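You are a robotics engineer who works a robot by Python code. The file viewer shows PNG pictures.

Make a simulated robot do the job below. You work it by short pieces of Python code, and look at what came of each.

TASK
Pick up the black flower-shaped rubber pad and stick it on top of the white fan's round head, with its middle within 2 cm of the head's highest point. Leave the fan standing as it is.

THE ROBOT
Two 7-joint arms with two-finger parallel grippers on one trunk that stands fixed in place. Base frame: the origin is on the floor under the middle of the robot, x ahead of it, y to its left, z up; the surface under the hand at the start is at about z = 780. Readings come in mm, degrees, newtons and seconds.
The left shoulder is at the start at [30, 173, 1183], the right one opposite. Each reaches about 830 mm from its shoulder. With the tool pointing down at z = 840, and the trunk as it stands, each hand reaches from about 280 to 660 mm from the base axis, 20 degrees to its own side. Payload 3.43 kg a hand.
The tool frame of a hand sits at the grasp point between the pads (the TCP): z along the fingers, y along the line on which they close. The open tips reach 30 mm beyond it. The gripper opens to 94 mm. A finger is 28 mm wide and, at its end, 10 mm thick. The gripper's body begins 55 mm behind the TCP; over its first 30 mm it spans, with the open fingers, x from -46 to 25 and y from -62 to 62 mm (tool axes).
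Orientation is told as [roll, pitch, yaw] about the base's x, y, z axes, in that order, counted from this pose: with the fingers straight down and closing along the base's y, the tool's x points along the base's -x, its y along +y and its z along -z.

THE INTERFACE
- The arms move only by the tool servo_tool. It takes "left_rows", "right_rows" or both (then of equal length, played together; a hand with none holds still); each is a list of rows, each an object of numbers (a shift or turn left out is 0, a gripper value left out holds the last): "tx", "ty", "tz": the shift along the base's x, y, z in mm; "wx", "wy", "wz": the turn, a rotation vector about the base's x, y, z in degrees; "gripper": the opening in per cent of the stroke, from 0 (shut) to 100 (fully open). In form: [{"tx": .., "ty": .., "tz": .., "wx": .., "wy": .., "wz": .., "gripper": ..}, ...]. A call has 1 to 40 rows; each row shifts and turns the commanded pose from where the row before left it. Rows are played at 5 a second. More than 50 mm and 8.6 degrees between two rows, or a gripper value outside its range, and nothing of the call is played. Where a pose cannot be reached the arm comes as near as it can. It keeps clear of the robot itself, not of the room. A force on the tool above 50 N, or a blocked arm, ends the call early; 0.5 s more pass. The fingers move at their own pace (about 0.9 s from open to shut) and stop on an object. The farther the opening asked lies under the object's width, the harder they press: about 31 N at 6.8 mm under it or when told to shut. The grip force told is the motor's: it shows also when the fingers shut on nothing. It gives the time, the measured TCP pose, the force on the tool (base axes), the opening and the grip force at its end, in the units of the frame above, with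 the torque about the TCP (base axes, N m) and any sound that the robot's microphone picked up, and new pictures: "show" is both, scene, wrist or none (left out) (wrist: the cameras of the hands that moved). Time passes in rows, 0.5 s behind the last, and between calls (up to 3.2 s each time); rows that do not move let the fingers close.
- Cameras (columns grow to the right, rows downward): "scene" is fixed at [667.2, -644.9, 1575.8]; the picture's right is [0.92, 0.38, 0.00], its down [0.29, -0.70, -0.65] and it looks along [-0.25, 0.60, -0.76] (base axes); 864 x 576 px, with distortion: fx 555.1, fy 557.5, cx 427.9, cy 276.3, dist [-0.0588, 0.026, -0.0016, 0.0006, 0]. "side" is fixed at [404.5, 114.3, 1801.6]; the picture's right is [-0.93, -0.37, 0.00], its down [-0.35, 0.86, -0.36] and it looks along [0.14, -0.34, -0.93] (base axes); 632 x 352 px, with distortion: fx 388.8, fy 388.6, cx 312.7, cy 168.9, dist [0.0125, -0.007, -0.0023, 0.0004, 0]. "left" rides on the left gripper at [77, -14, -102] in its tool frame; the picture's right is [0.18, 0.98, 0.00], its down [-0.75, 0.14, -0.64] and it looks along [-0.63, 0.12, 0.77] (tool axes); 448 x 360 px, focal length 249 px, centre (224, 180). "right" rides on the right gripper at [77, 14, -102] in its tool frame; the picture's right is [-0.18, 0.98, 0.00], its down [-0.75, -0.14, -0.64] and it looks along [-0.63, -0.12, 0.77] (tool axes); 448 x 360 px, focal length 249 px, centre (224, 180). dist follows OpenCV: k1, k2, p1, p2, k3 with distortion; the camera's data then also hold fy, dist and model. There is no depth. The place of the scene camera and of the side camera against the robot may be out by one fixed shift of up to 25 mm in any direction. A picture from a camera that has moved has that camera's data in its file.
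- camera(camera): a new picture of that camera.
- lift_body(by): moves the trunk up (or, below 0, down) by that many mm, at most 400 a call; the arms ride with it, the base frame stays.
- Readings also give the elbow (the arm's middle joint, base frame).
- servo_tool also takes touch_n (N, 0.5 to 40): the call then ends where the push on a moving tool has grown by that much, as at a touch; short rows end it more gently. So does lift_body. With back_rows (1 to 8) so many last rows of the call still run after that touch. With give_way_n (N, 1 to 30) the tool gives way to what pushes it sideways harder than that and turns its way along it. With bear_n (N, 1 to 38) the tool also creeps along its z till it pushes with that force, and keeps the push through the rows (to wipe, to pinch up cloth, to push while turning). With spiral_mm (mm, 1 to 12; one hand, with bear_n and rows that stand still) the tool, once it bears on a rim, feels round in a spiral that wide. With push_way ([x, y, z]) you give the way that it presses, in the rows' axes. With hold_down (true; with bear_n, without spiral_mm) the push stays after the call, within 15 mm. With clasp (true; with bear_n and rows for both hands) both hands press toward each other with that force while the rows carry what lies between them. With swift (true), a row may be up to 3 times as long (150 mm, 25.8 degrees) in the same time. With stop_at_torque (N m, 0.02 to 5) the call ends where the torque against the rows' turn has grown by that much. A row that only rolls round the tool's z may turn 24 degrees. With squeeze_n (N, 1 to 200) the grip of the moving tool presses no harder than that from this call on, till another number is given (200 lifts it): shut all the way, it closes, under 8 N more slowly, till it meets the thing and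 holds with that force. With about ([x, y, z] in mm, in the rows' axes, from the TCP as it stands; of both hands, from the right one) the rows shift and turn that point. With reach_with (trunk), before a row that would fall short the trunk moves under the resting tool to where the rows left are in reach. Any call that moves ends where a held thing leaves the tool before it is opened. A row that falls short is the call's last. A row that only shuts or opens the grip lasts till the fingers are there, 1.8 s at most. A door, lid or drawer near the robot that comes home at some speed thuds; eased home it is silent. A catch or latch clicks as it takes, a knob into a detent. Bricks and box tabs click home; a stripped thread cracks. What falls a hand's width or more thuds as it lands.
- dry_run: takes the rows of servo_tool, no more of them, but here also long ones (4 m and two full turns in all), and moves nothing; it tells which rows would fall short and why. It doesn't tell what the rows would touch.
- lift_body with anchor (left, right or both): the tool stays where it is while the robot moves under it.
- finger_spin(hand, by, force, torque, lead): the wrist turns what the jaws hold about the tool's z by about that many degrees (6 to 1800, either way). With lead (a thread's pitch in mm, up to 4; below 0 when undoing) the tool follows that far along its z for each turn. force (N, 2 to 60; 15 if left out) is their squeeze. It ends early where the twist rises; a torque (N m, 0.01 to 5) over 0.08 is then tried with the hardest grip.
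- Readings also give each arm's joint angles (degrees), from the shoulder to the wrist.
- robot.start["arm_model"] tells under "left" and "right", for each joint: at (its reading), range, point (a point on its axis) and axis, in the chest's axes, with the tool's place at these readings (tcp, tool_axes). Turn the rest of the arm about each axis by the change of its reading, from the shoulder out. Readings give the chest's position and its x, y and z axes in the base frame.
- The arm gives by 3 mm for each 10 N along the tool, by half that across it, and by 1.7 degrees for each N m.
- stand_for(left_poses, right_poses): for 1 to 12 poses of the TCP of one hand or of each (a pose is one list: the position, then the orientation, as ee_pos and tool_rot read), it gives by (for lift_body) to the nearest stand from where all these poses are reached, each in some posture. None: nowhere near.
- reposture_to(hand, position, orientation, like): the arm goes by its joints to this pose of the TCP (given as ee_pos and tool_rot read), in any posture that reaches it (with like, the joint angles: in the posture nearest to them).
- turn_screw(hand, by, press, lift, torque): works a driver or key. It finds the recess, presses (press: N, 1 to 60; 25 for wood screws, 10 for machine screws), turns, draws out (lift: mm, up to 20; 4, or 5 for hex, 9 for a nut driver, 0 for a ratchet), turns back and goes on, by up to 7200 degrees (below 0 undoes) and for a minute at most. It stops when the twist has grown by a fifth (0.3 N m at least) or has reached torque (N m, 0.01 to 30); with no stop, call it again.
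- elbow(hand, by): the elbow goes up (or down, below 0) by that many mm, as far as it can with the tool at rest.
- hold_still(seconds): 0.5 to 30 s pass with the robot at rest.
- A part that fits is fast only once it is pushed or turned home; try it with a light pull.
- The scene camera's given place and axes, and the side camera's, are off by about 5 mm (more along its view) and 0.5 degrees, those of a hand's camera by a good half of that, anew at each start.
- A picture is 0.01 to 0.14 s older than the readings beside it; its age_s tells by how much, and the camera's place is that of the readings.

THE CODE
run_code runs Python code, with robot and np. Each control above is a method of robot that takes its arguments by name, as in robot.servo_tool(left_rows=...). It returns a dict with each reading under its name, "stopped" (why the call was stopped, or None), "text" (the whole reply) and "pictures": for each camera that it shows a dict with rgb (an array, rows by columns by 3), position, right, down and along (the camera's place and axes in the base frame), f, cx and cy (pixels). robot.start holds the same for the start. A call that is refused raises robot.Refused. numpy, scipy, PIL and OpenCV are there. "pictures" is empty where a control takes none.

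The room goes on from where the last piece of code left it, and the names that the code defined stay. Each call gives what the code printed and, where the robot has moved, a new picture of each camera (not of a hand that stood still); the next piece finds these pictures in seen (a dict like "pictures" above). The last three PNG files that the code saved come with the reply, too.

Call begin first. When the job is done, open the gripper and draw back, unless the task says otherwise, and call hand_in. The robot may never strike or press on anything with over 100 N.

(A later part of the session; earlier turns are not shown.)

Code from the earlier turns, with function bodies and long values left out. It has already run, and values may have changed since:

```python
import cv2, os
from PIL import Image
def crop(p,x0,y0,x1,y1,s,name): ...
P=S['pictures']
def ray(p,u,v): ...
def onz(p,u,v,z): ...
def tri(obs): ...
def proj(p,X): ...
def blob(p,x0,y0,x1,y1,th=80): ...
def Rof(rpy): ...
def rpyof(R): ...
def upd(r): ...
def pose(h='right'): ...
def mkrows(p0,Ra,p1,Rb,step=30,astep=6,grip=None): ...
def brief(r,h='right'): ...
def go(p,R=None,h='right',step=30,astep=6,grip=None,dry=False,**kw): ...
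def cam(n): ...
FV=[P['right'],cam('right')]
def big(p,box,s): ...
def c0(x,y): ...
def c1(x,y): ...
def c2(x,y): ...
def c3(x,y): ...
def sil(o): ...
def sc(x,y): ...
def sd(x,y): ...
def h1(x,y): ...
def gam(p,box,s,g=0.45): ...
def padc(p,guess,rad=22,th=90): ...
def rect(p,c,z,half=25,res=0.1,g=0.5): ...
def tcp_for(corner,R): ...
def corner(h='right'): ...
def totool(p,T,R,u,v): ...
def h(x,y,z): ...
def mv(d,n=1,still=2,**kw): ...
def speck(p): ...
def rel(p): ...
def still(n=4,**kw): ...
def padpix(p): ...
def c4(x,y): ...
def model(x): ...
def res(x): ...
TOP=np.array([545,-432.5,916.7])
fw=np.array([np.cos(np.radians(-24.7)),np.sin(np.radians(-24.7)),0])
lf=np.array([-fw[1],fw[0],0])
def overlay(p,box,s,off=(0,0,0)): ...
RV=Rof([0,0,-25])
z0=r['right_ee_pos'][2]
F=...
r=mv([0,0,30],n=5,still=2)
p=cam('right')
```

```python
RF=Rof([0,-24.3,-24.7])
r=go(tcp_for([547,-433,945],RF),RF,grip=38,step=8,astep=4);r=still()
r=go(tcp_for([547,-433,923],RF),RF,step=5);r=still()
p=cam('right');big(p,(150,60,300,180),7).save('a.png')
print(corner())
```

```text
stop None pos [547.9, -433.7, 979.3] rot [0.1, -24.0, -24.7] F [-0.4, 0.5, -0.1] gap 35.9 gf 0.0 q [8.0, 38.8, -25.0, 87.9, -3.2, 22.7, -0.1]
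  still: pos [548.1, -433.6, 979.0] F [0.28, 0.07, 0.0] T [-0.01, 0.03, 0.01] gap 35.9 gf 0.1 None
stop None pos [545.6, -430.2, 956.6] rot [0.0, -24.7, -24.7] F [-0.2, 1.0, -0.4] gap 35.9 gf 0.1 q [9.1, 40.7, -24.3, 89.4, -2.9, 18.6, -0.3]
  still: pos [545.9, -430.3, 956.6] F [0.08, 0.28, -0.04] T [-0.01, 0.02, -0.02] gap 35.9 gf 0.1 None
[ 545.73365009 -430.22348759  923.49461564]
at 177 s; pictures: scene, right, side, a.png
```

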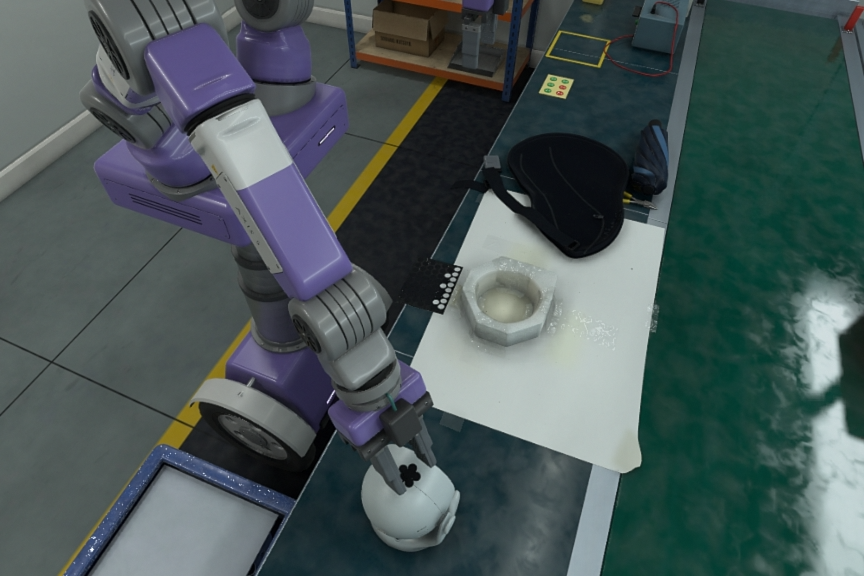

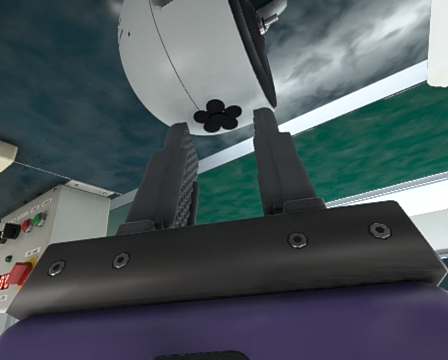

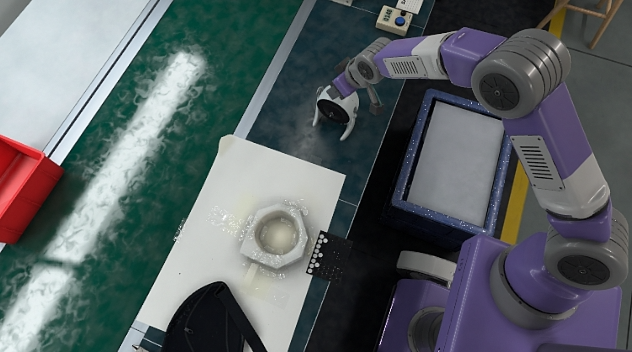

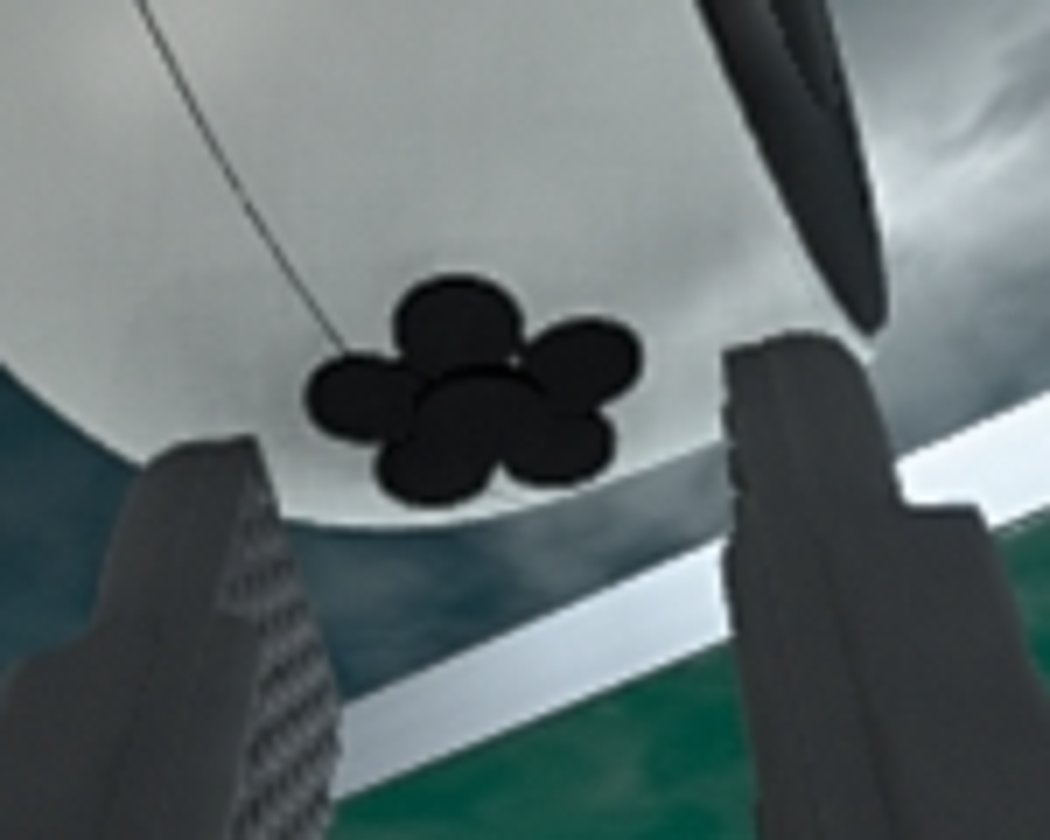

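```python
r=mv(fw*1.5-lf*1.0+[0,0,-3],n=2,still=2)
r=mv([0,0,-6],n=15,still=0,touch_n=1.5);r=still()
NU=[cam('right')];SU=[cam('scene')]
if r['right_mean force'][2]>0.8: r=mv([0,0,0.4],still=2)
for i in range(12):
    d=lf*(2.0 if i==0 else 0.6)
    r=upd(robot.servo_tool(right_rows=[dict(tx=float(d[0]/2),ty=float(d[1]/2))]*2+[dict(tx=0.)]*6))
    F=np.array(r['right_mean force']);p=cam('right');NU.append(p)
    print(i,r['right_ee_pos'],F,round(F@lf,2),padpix(p)[1])
    if F@lf<-1.0 or i>=6: break
SU.append(cam('scene'))
Image.fromarray(np.hstack([np.array(big(q,(170,70,280,160),5)) for q in (NU[0],NU[-1])])).save('a.png')
Image.fromarray(np.hstack([np.array(big(q,(350,430,470,560),5)) for q in SU])).save('b.png')
```

```text
stop None pos [546.8, -433.1, 953.2] rot [0.0, -24.7, -24.6] F [0.1, 0.1, 0.6] gap 35.9 gf 0.0 q [9.7, 41.3, -24.0, 88.9, -2.8, 18.4, -0.5]
  corner [ 546.6 -433.   920.1]
stop stopped in row 13 (right hand): the force on the tool changed by as much as was asked; the commanded pose now lies on the row's line, as far along as the tool got pos [547.4, -432.9, 950.9] rot [0.1, -24.7, -24.7] F [-0.3, 0.1, 0.2] gap 35.9 gf 0.0 q [10.1, 41.7, -23.7, 88.6, -2.7, 18.2, -0.6]
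  corner [ 547.3 -432.8  917.8]
  still: pos [547.5, -433.0, 950.9] F [0.13, -0.34, -0.05] T [0.01, 0.0, -0.03] gap 35.9 gf 0.0 None
0 [546.9, -432.6, 949.3] [-0.12 -0.28 -0.22] -0.3 [217.65 122.71]
1 [550.3, -432.0, 949.4] [ 0.08 -0.01  0.32] 0.02 [215.22 123.24]
2 [550.3, -432.0, 949.4] [ 0.   -0.13  0.21] -0.12 [215.3  123.25]
3 [549.8, -429.0, 950.0] [-0.15  0.09 -0.02] 0.02 [214.26 122.74]
4 [550.0, -428.7, 950.3] [-0.33 -1.03  0.18] -1.07 [213.85 122.43]
at 190 s; pictures: scene, right, side, a.png, b.png
```

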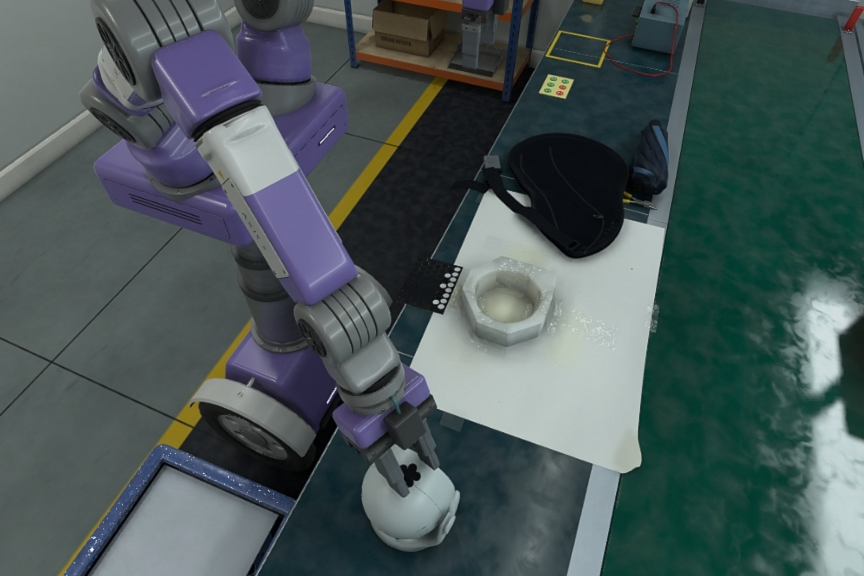

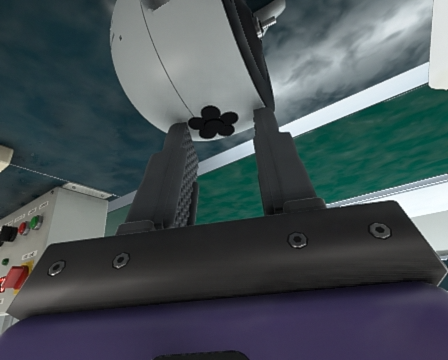

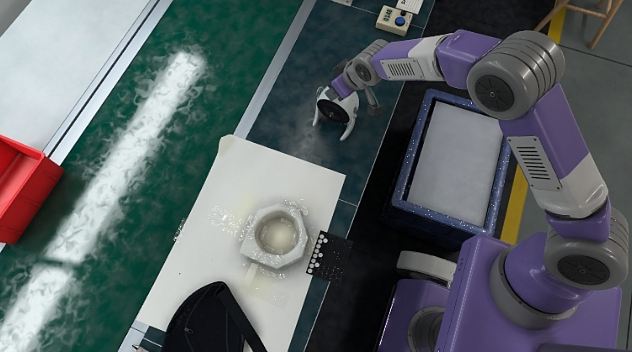

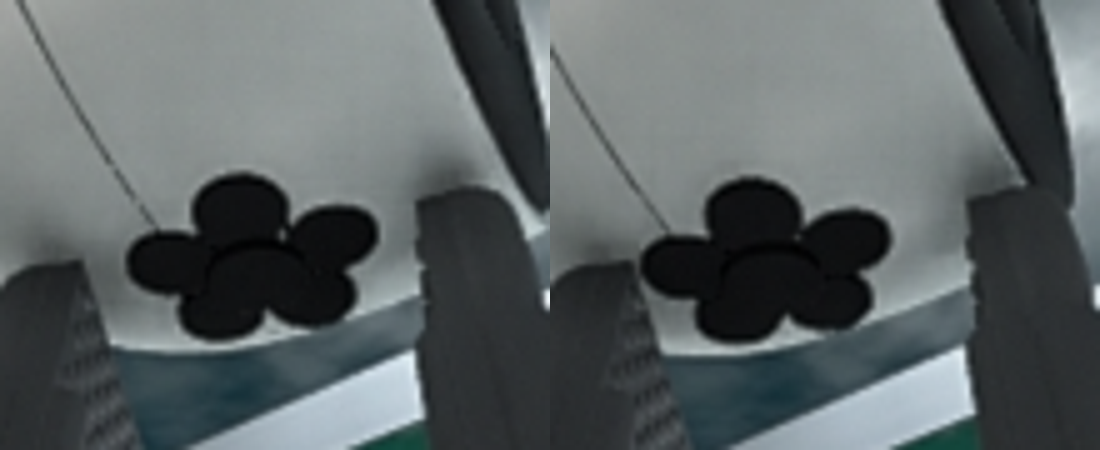

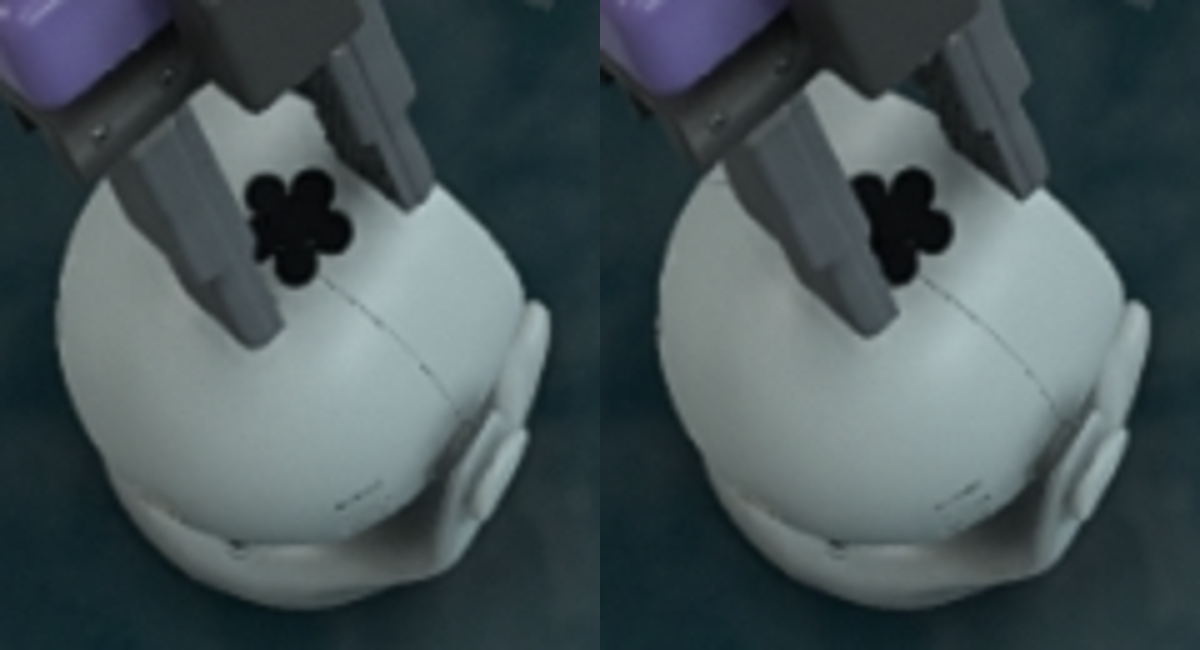

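```python
r=upd(robot.hold_still(seconds=2));print(r['right_mean force'])
r=mv(-lf*3,n=3,still=2)
r=mv([0,0,30],n=10,still=1)
r=go([500,-430,1020],[0,-10,-10],grip=100,step=12,astep=4,squeeze_n=200)
r=go([440,-445,985],[0,-30,0],step=12,astep=4);r=still()
pA=cam('right')
r=go([510,-425,1030],[0,0,0],step=12,astep=4);r=still()
pB=cam('right')
def padblob(p,guess,th=45):
    g=p['rgb'].astype(float).mean(2);u,v=proj(p,guess)[0]
    m=(g<th).astype(np.uint8);n,l,st,ce=cv2.connectedComponentsWithStats(m)
    k=min([k for k in range(1,n) if st[k,4]>40],key=lambda k:np.hypot(*(ce[k]-[u,v])));return ce[k],st[k]
for q in (pA,pB):
    c,st=padblob(q,TOP+[0,0,1]);X=onz(q,*c,918.2);print(c,st,X.round(1),np.linalg.norm(X-TOP).round(1))
overlay(pA,(130,50,310,200),5.5).save('a.png');overlay(pB,(140,20,300,190),5).save('b.png')
```

```text
[-0.2, -0.77, 0.2]
stop None pos [549.4, -431.3, 949.4] rot [0.1, -24.7, -24.6] F [0.8, -0.2, 0.8] gap 36.0 gf 0.1 q [9.7, 41.9, -23.9, 88.4, -2.7, 18.3, -0.4]
  corner [ 549.3 -431.2  916.3]
stop None pos [546.7, -431.1, 979.6] rot [0.0, -24.7, -24.7] F [0.1, 0.3, -0.6] gap 36.0 gf 0.1 q [7.7, 38.6, -25.1, 88.6, -3.4, 21.7, 0.2]
  corner [ 546.5 -431.   946.5]
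stop None pos [500.3, -430.1, 1019.2] rot [0.3, -10.0, -10.0] F [0.1, 0.9, -0.2] gap 94.1 gf 0.1 q [13.0, 32.7, -18.9, 83.9, -5.6, 45.9, -15.9]
stop None pos [442.1, -444.6, 984.5] rot [-0.2, -30.1, 0.3] F [0.2, 0.5, -0.1] gap 94.1 gf 0.0 q [44.8, 22.0, 7.2, 110.6, 9.5, 12.3, -53.1]
  still: pos [441.6, -444.9, 984.2] F [-0.04, 0.04, -0.27] T [0.03, 0.02, 0.0] gap 94.1 gf 0.0 None
stop None pos [510.8, -423.3, 1031.5] rot [-0.3, 0.2, -0.1] F [0.0, 1.0, -0.8] gap 94.1 gf 0.1 q [13.0, 39.1, -16.9, 69.9, -8.7, 63.7, -22.2]
  still: pos [510.5, -423.3, 1031.4] F [-0.16, 0.01, -0.01] T [-0.01, -0.01, -0.03] gap 94.1 gf 0.0 None
[245.42857143 147.14718615] [234 140  30  14 231] [ 546.5 -435.4  918.2] 3.6
[219.23877069 131.42316785] [207 119  27  25 423] [ 547.9 -436.1  918.2] 4.9
at 203 s; pictures: scene, right, side, a.png, b.png
```

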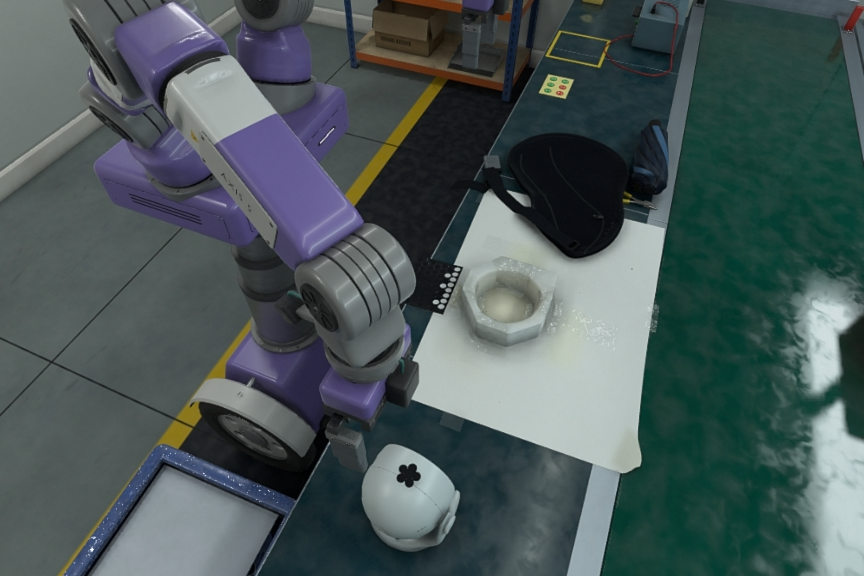

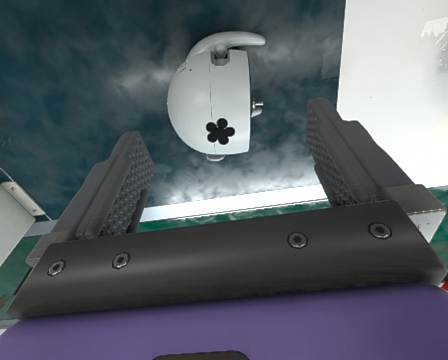

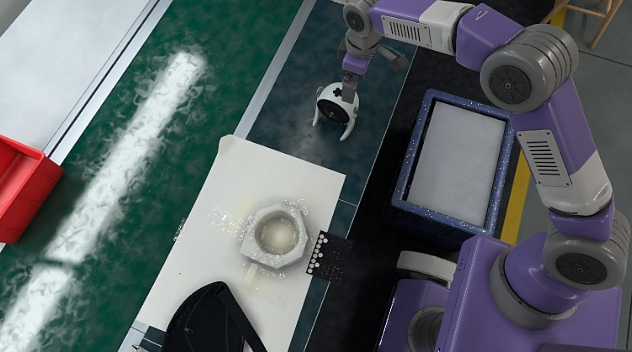

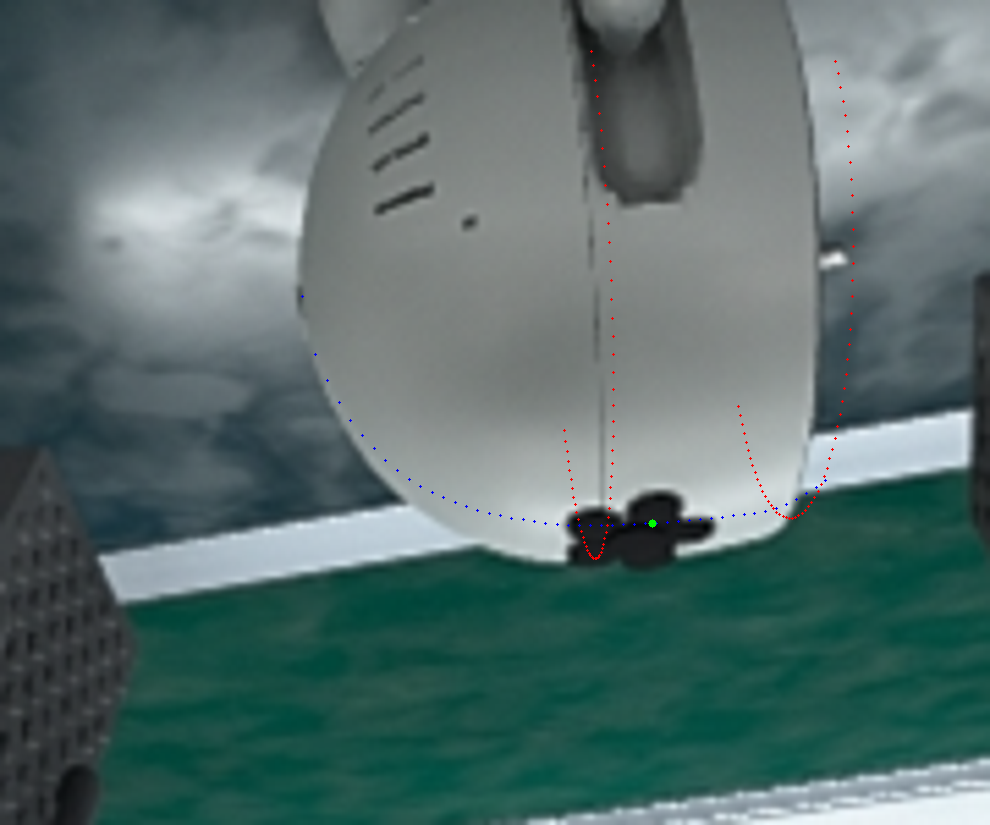

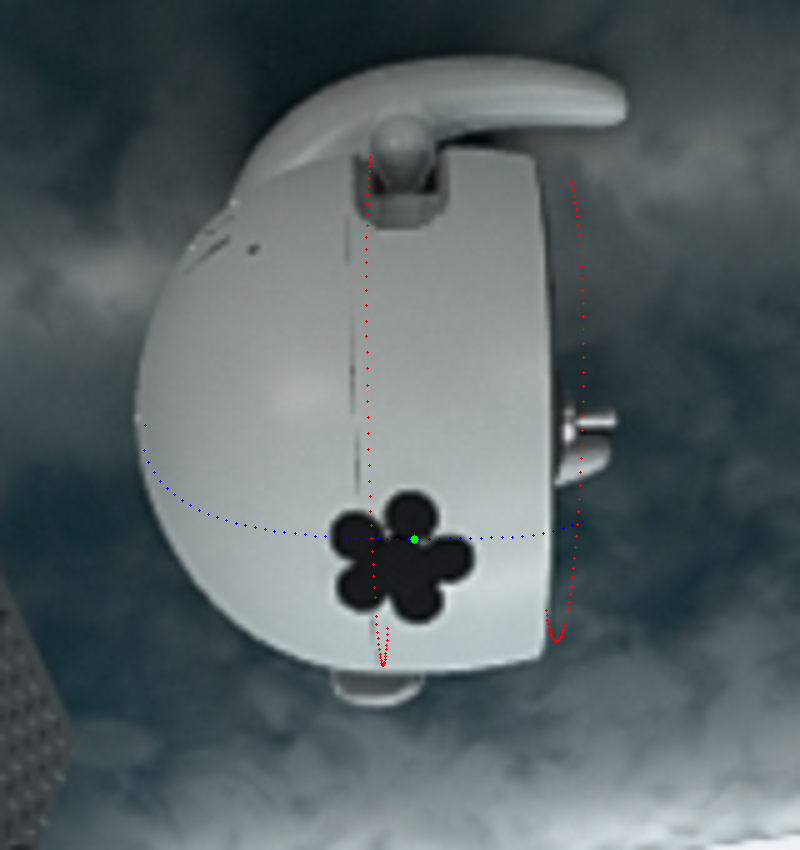

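```python
r=go([401,-370,1063],[0,0,0],step=20)
r=upd(robot.hold_still(seconds=3))
q=cam('scene')
d=np.abs(cv2.GaussianBlur(q['rgb'],(0,0),1).astype(int)-cv2.GaussianBlur(P['scene']['rgb'],(0,0),1).astype(int)).max(2)
Image.fromarray(np.clip(d*4,0,255).astype(np.uint8)).save('a.png')
Image.fromarray(np.hstack([np.array(big(x,(350,430,470,560),5)) for x in (P['scene'],q)])).save('b.png')
```

```text
stop None pos [399.8, -373.5, 1062.6] rot [0.1, -0.1, 0.0] F [0.3, 0.2, 0.1] gap 94.1 gf 0.0 q [4.9, 16.3, -19.7, 103.9, -16.0, 53.6, -14.8]
at 208 s; pictures: scene, right, side, a.png, b.png
```

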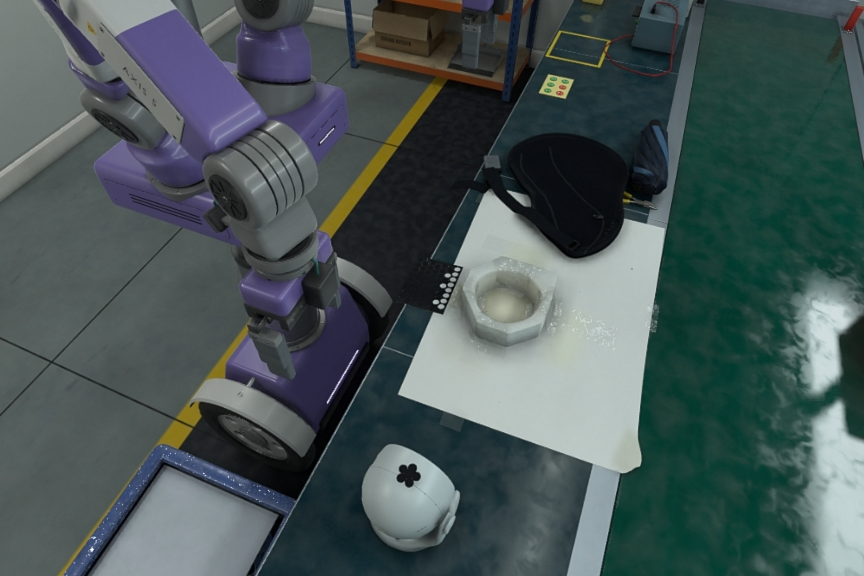

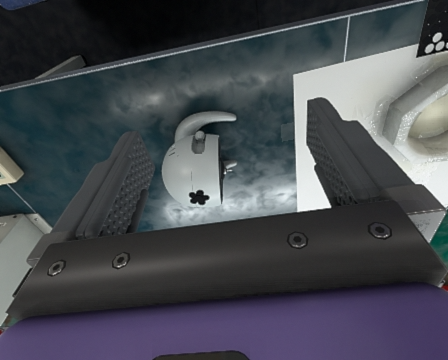

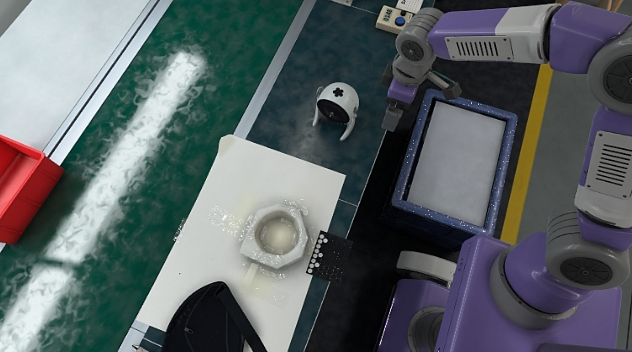

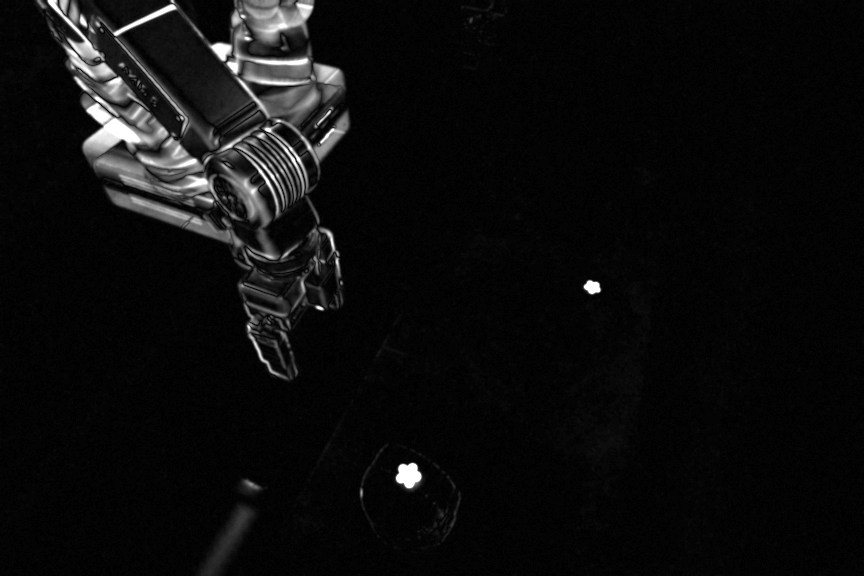

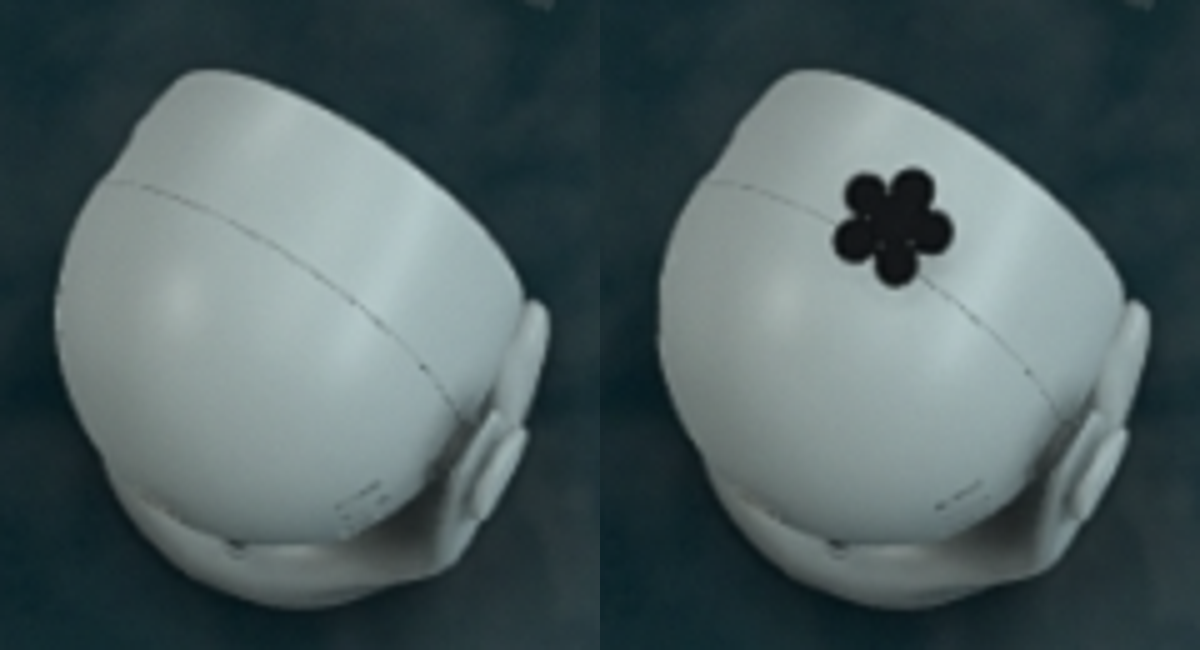

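Request:
hand_in()

```text
Handed in.
```

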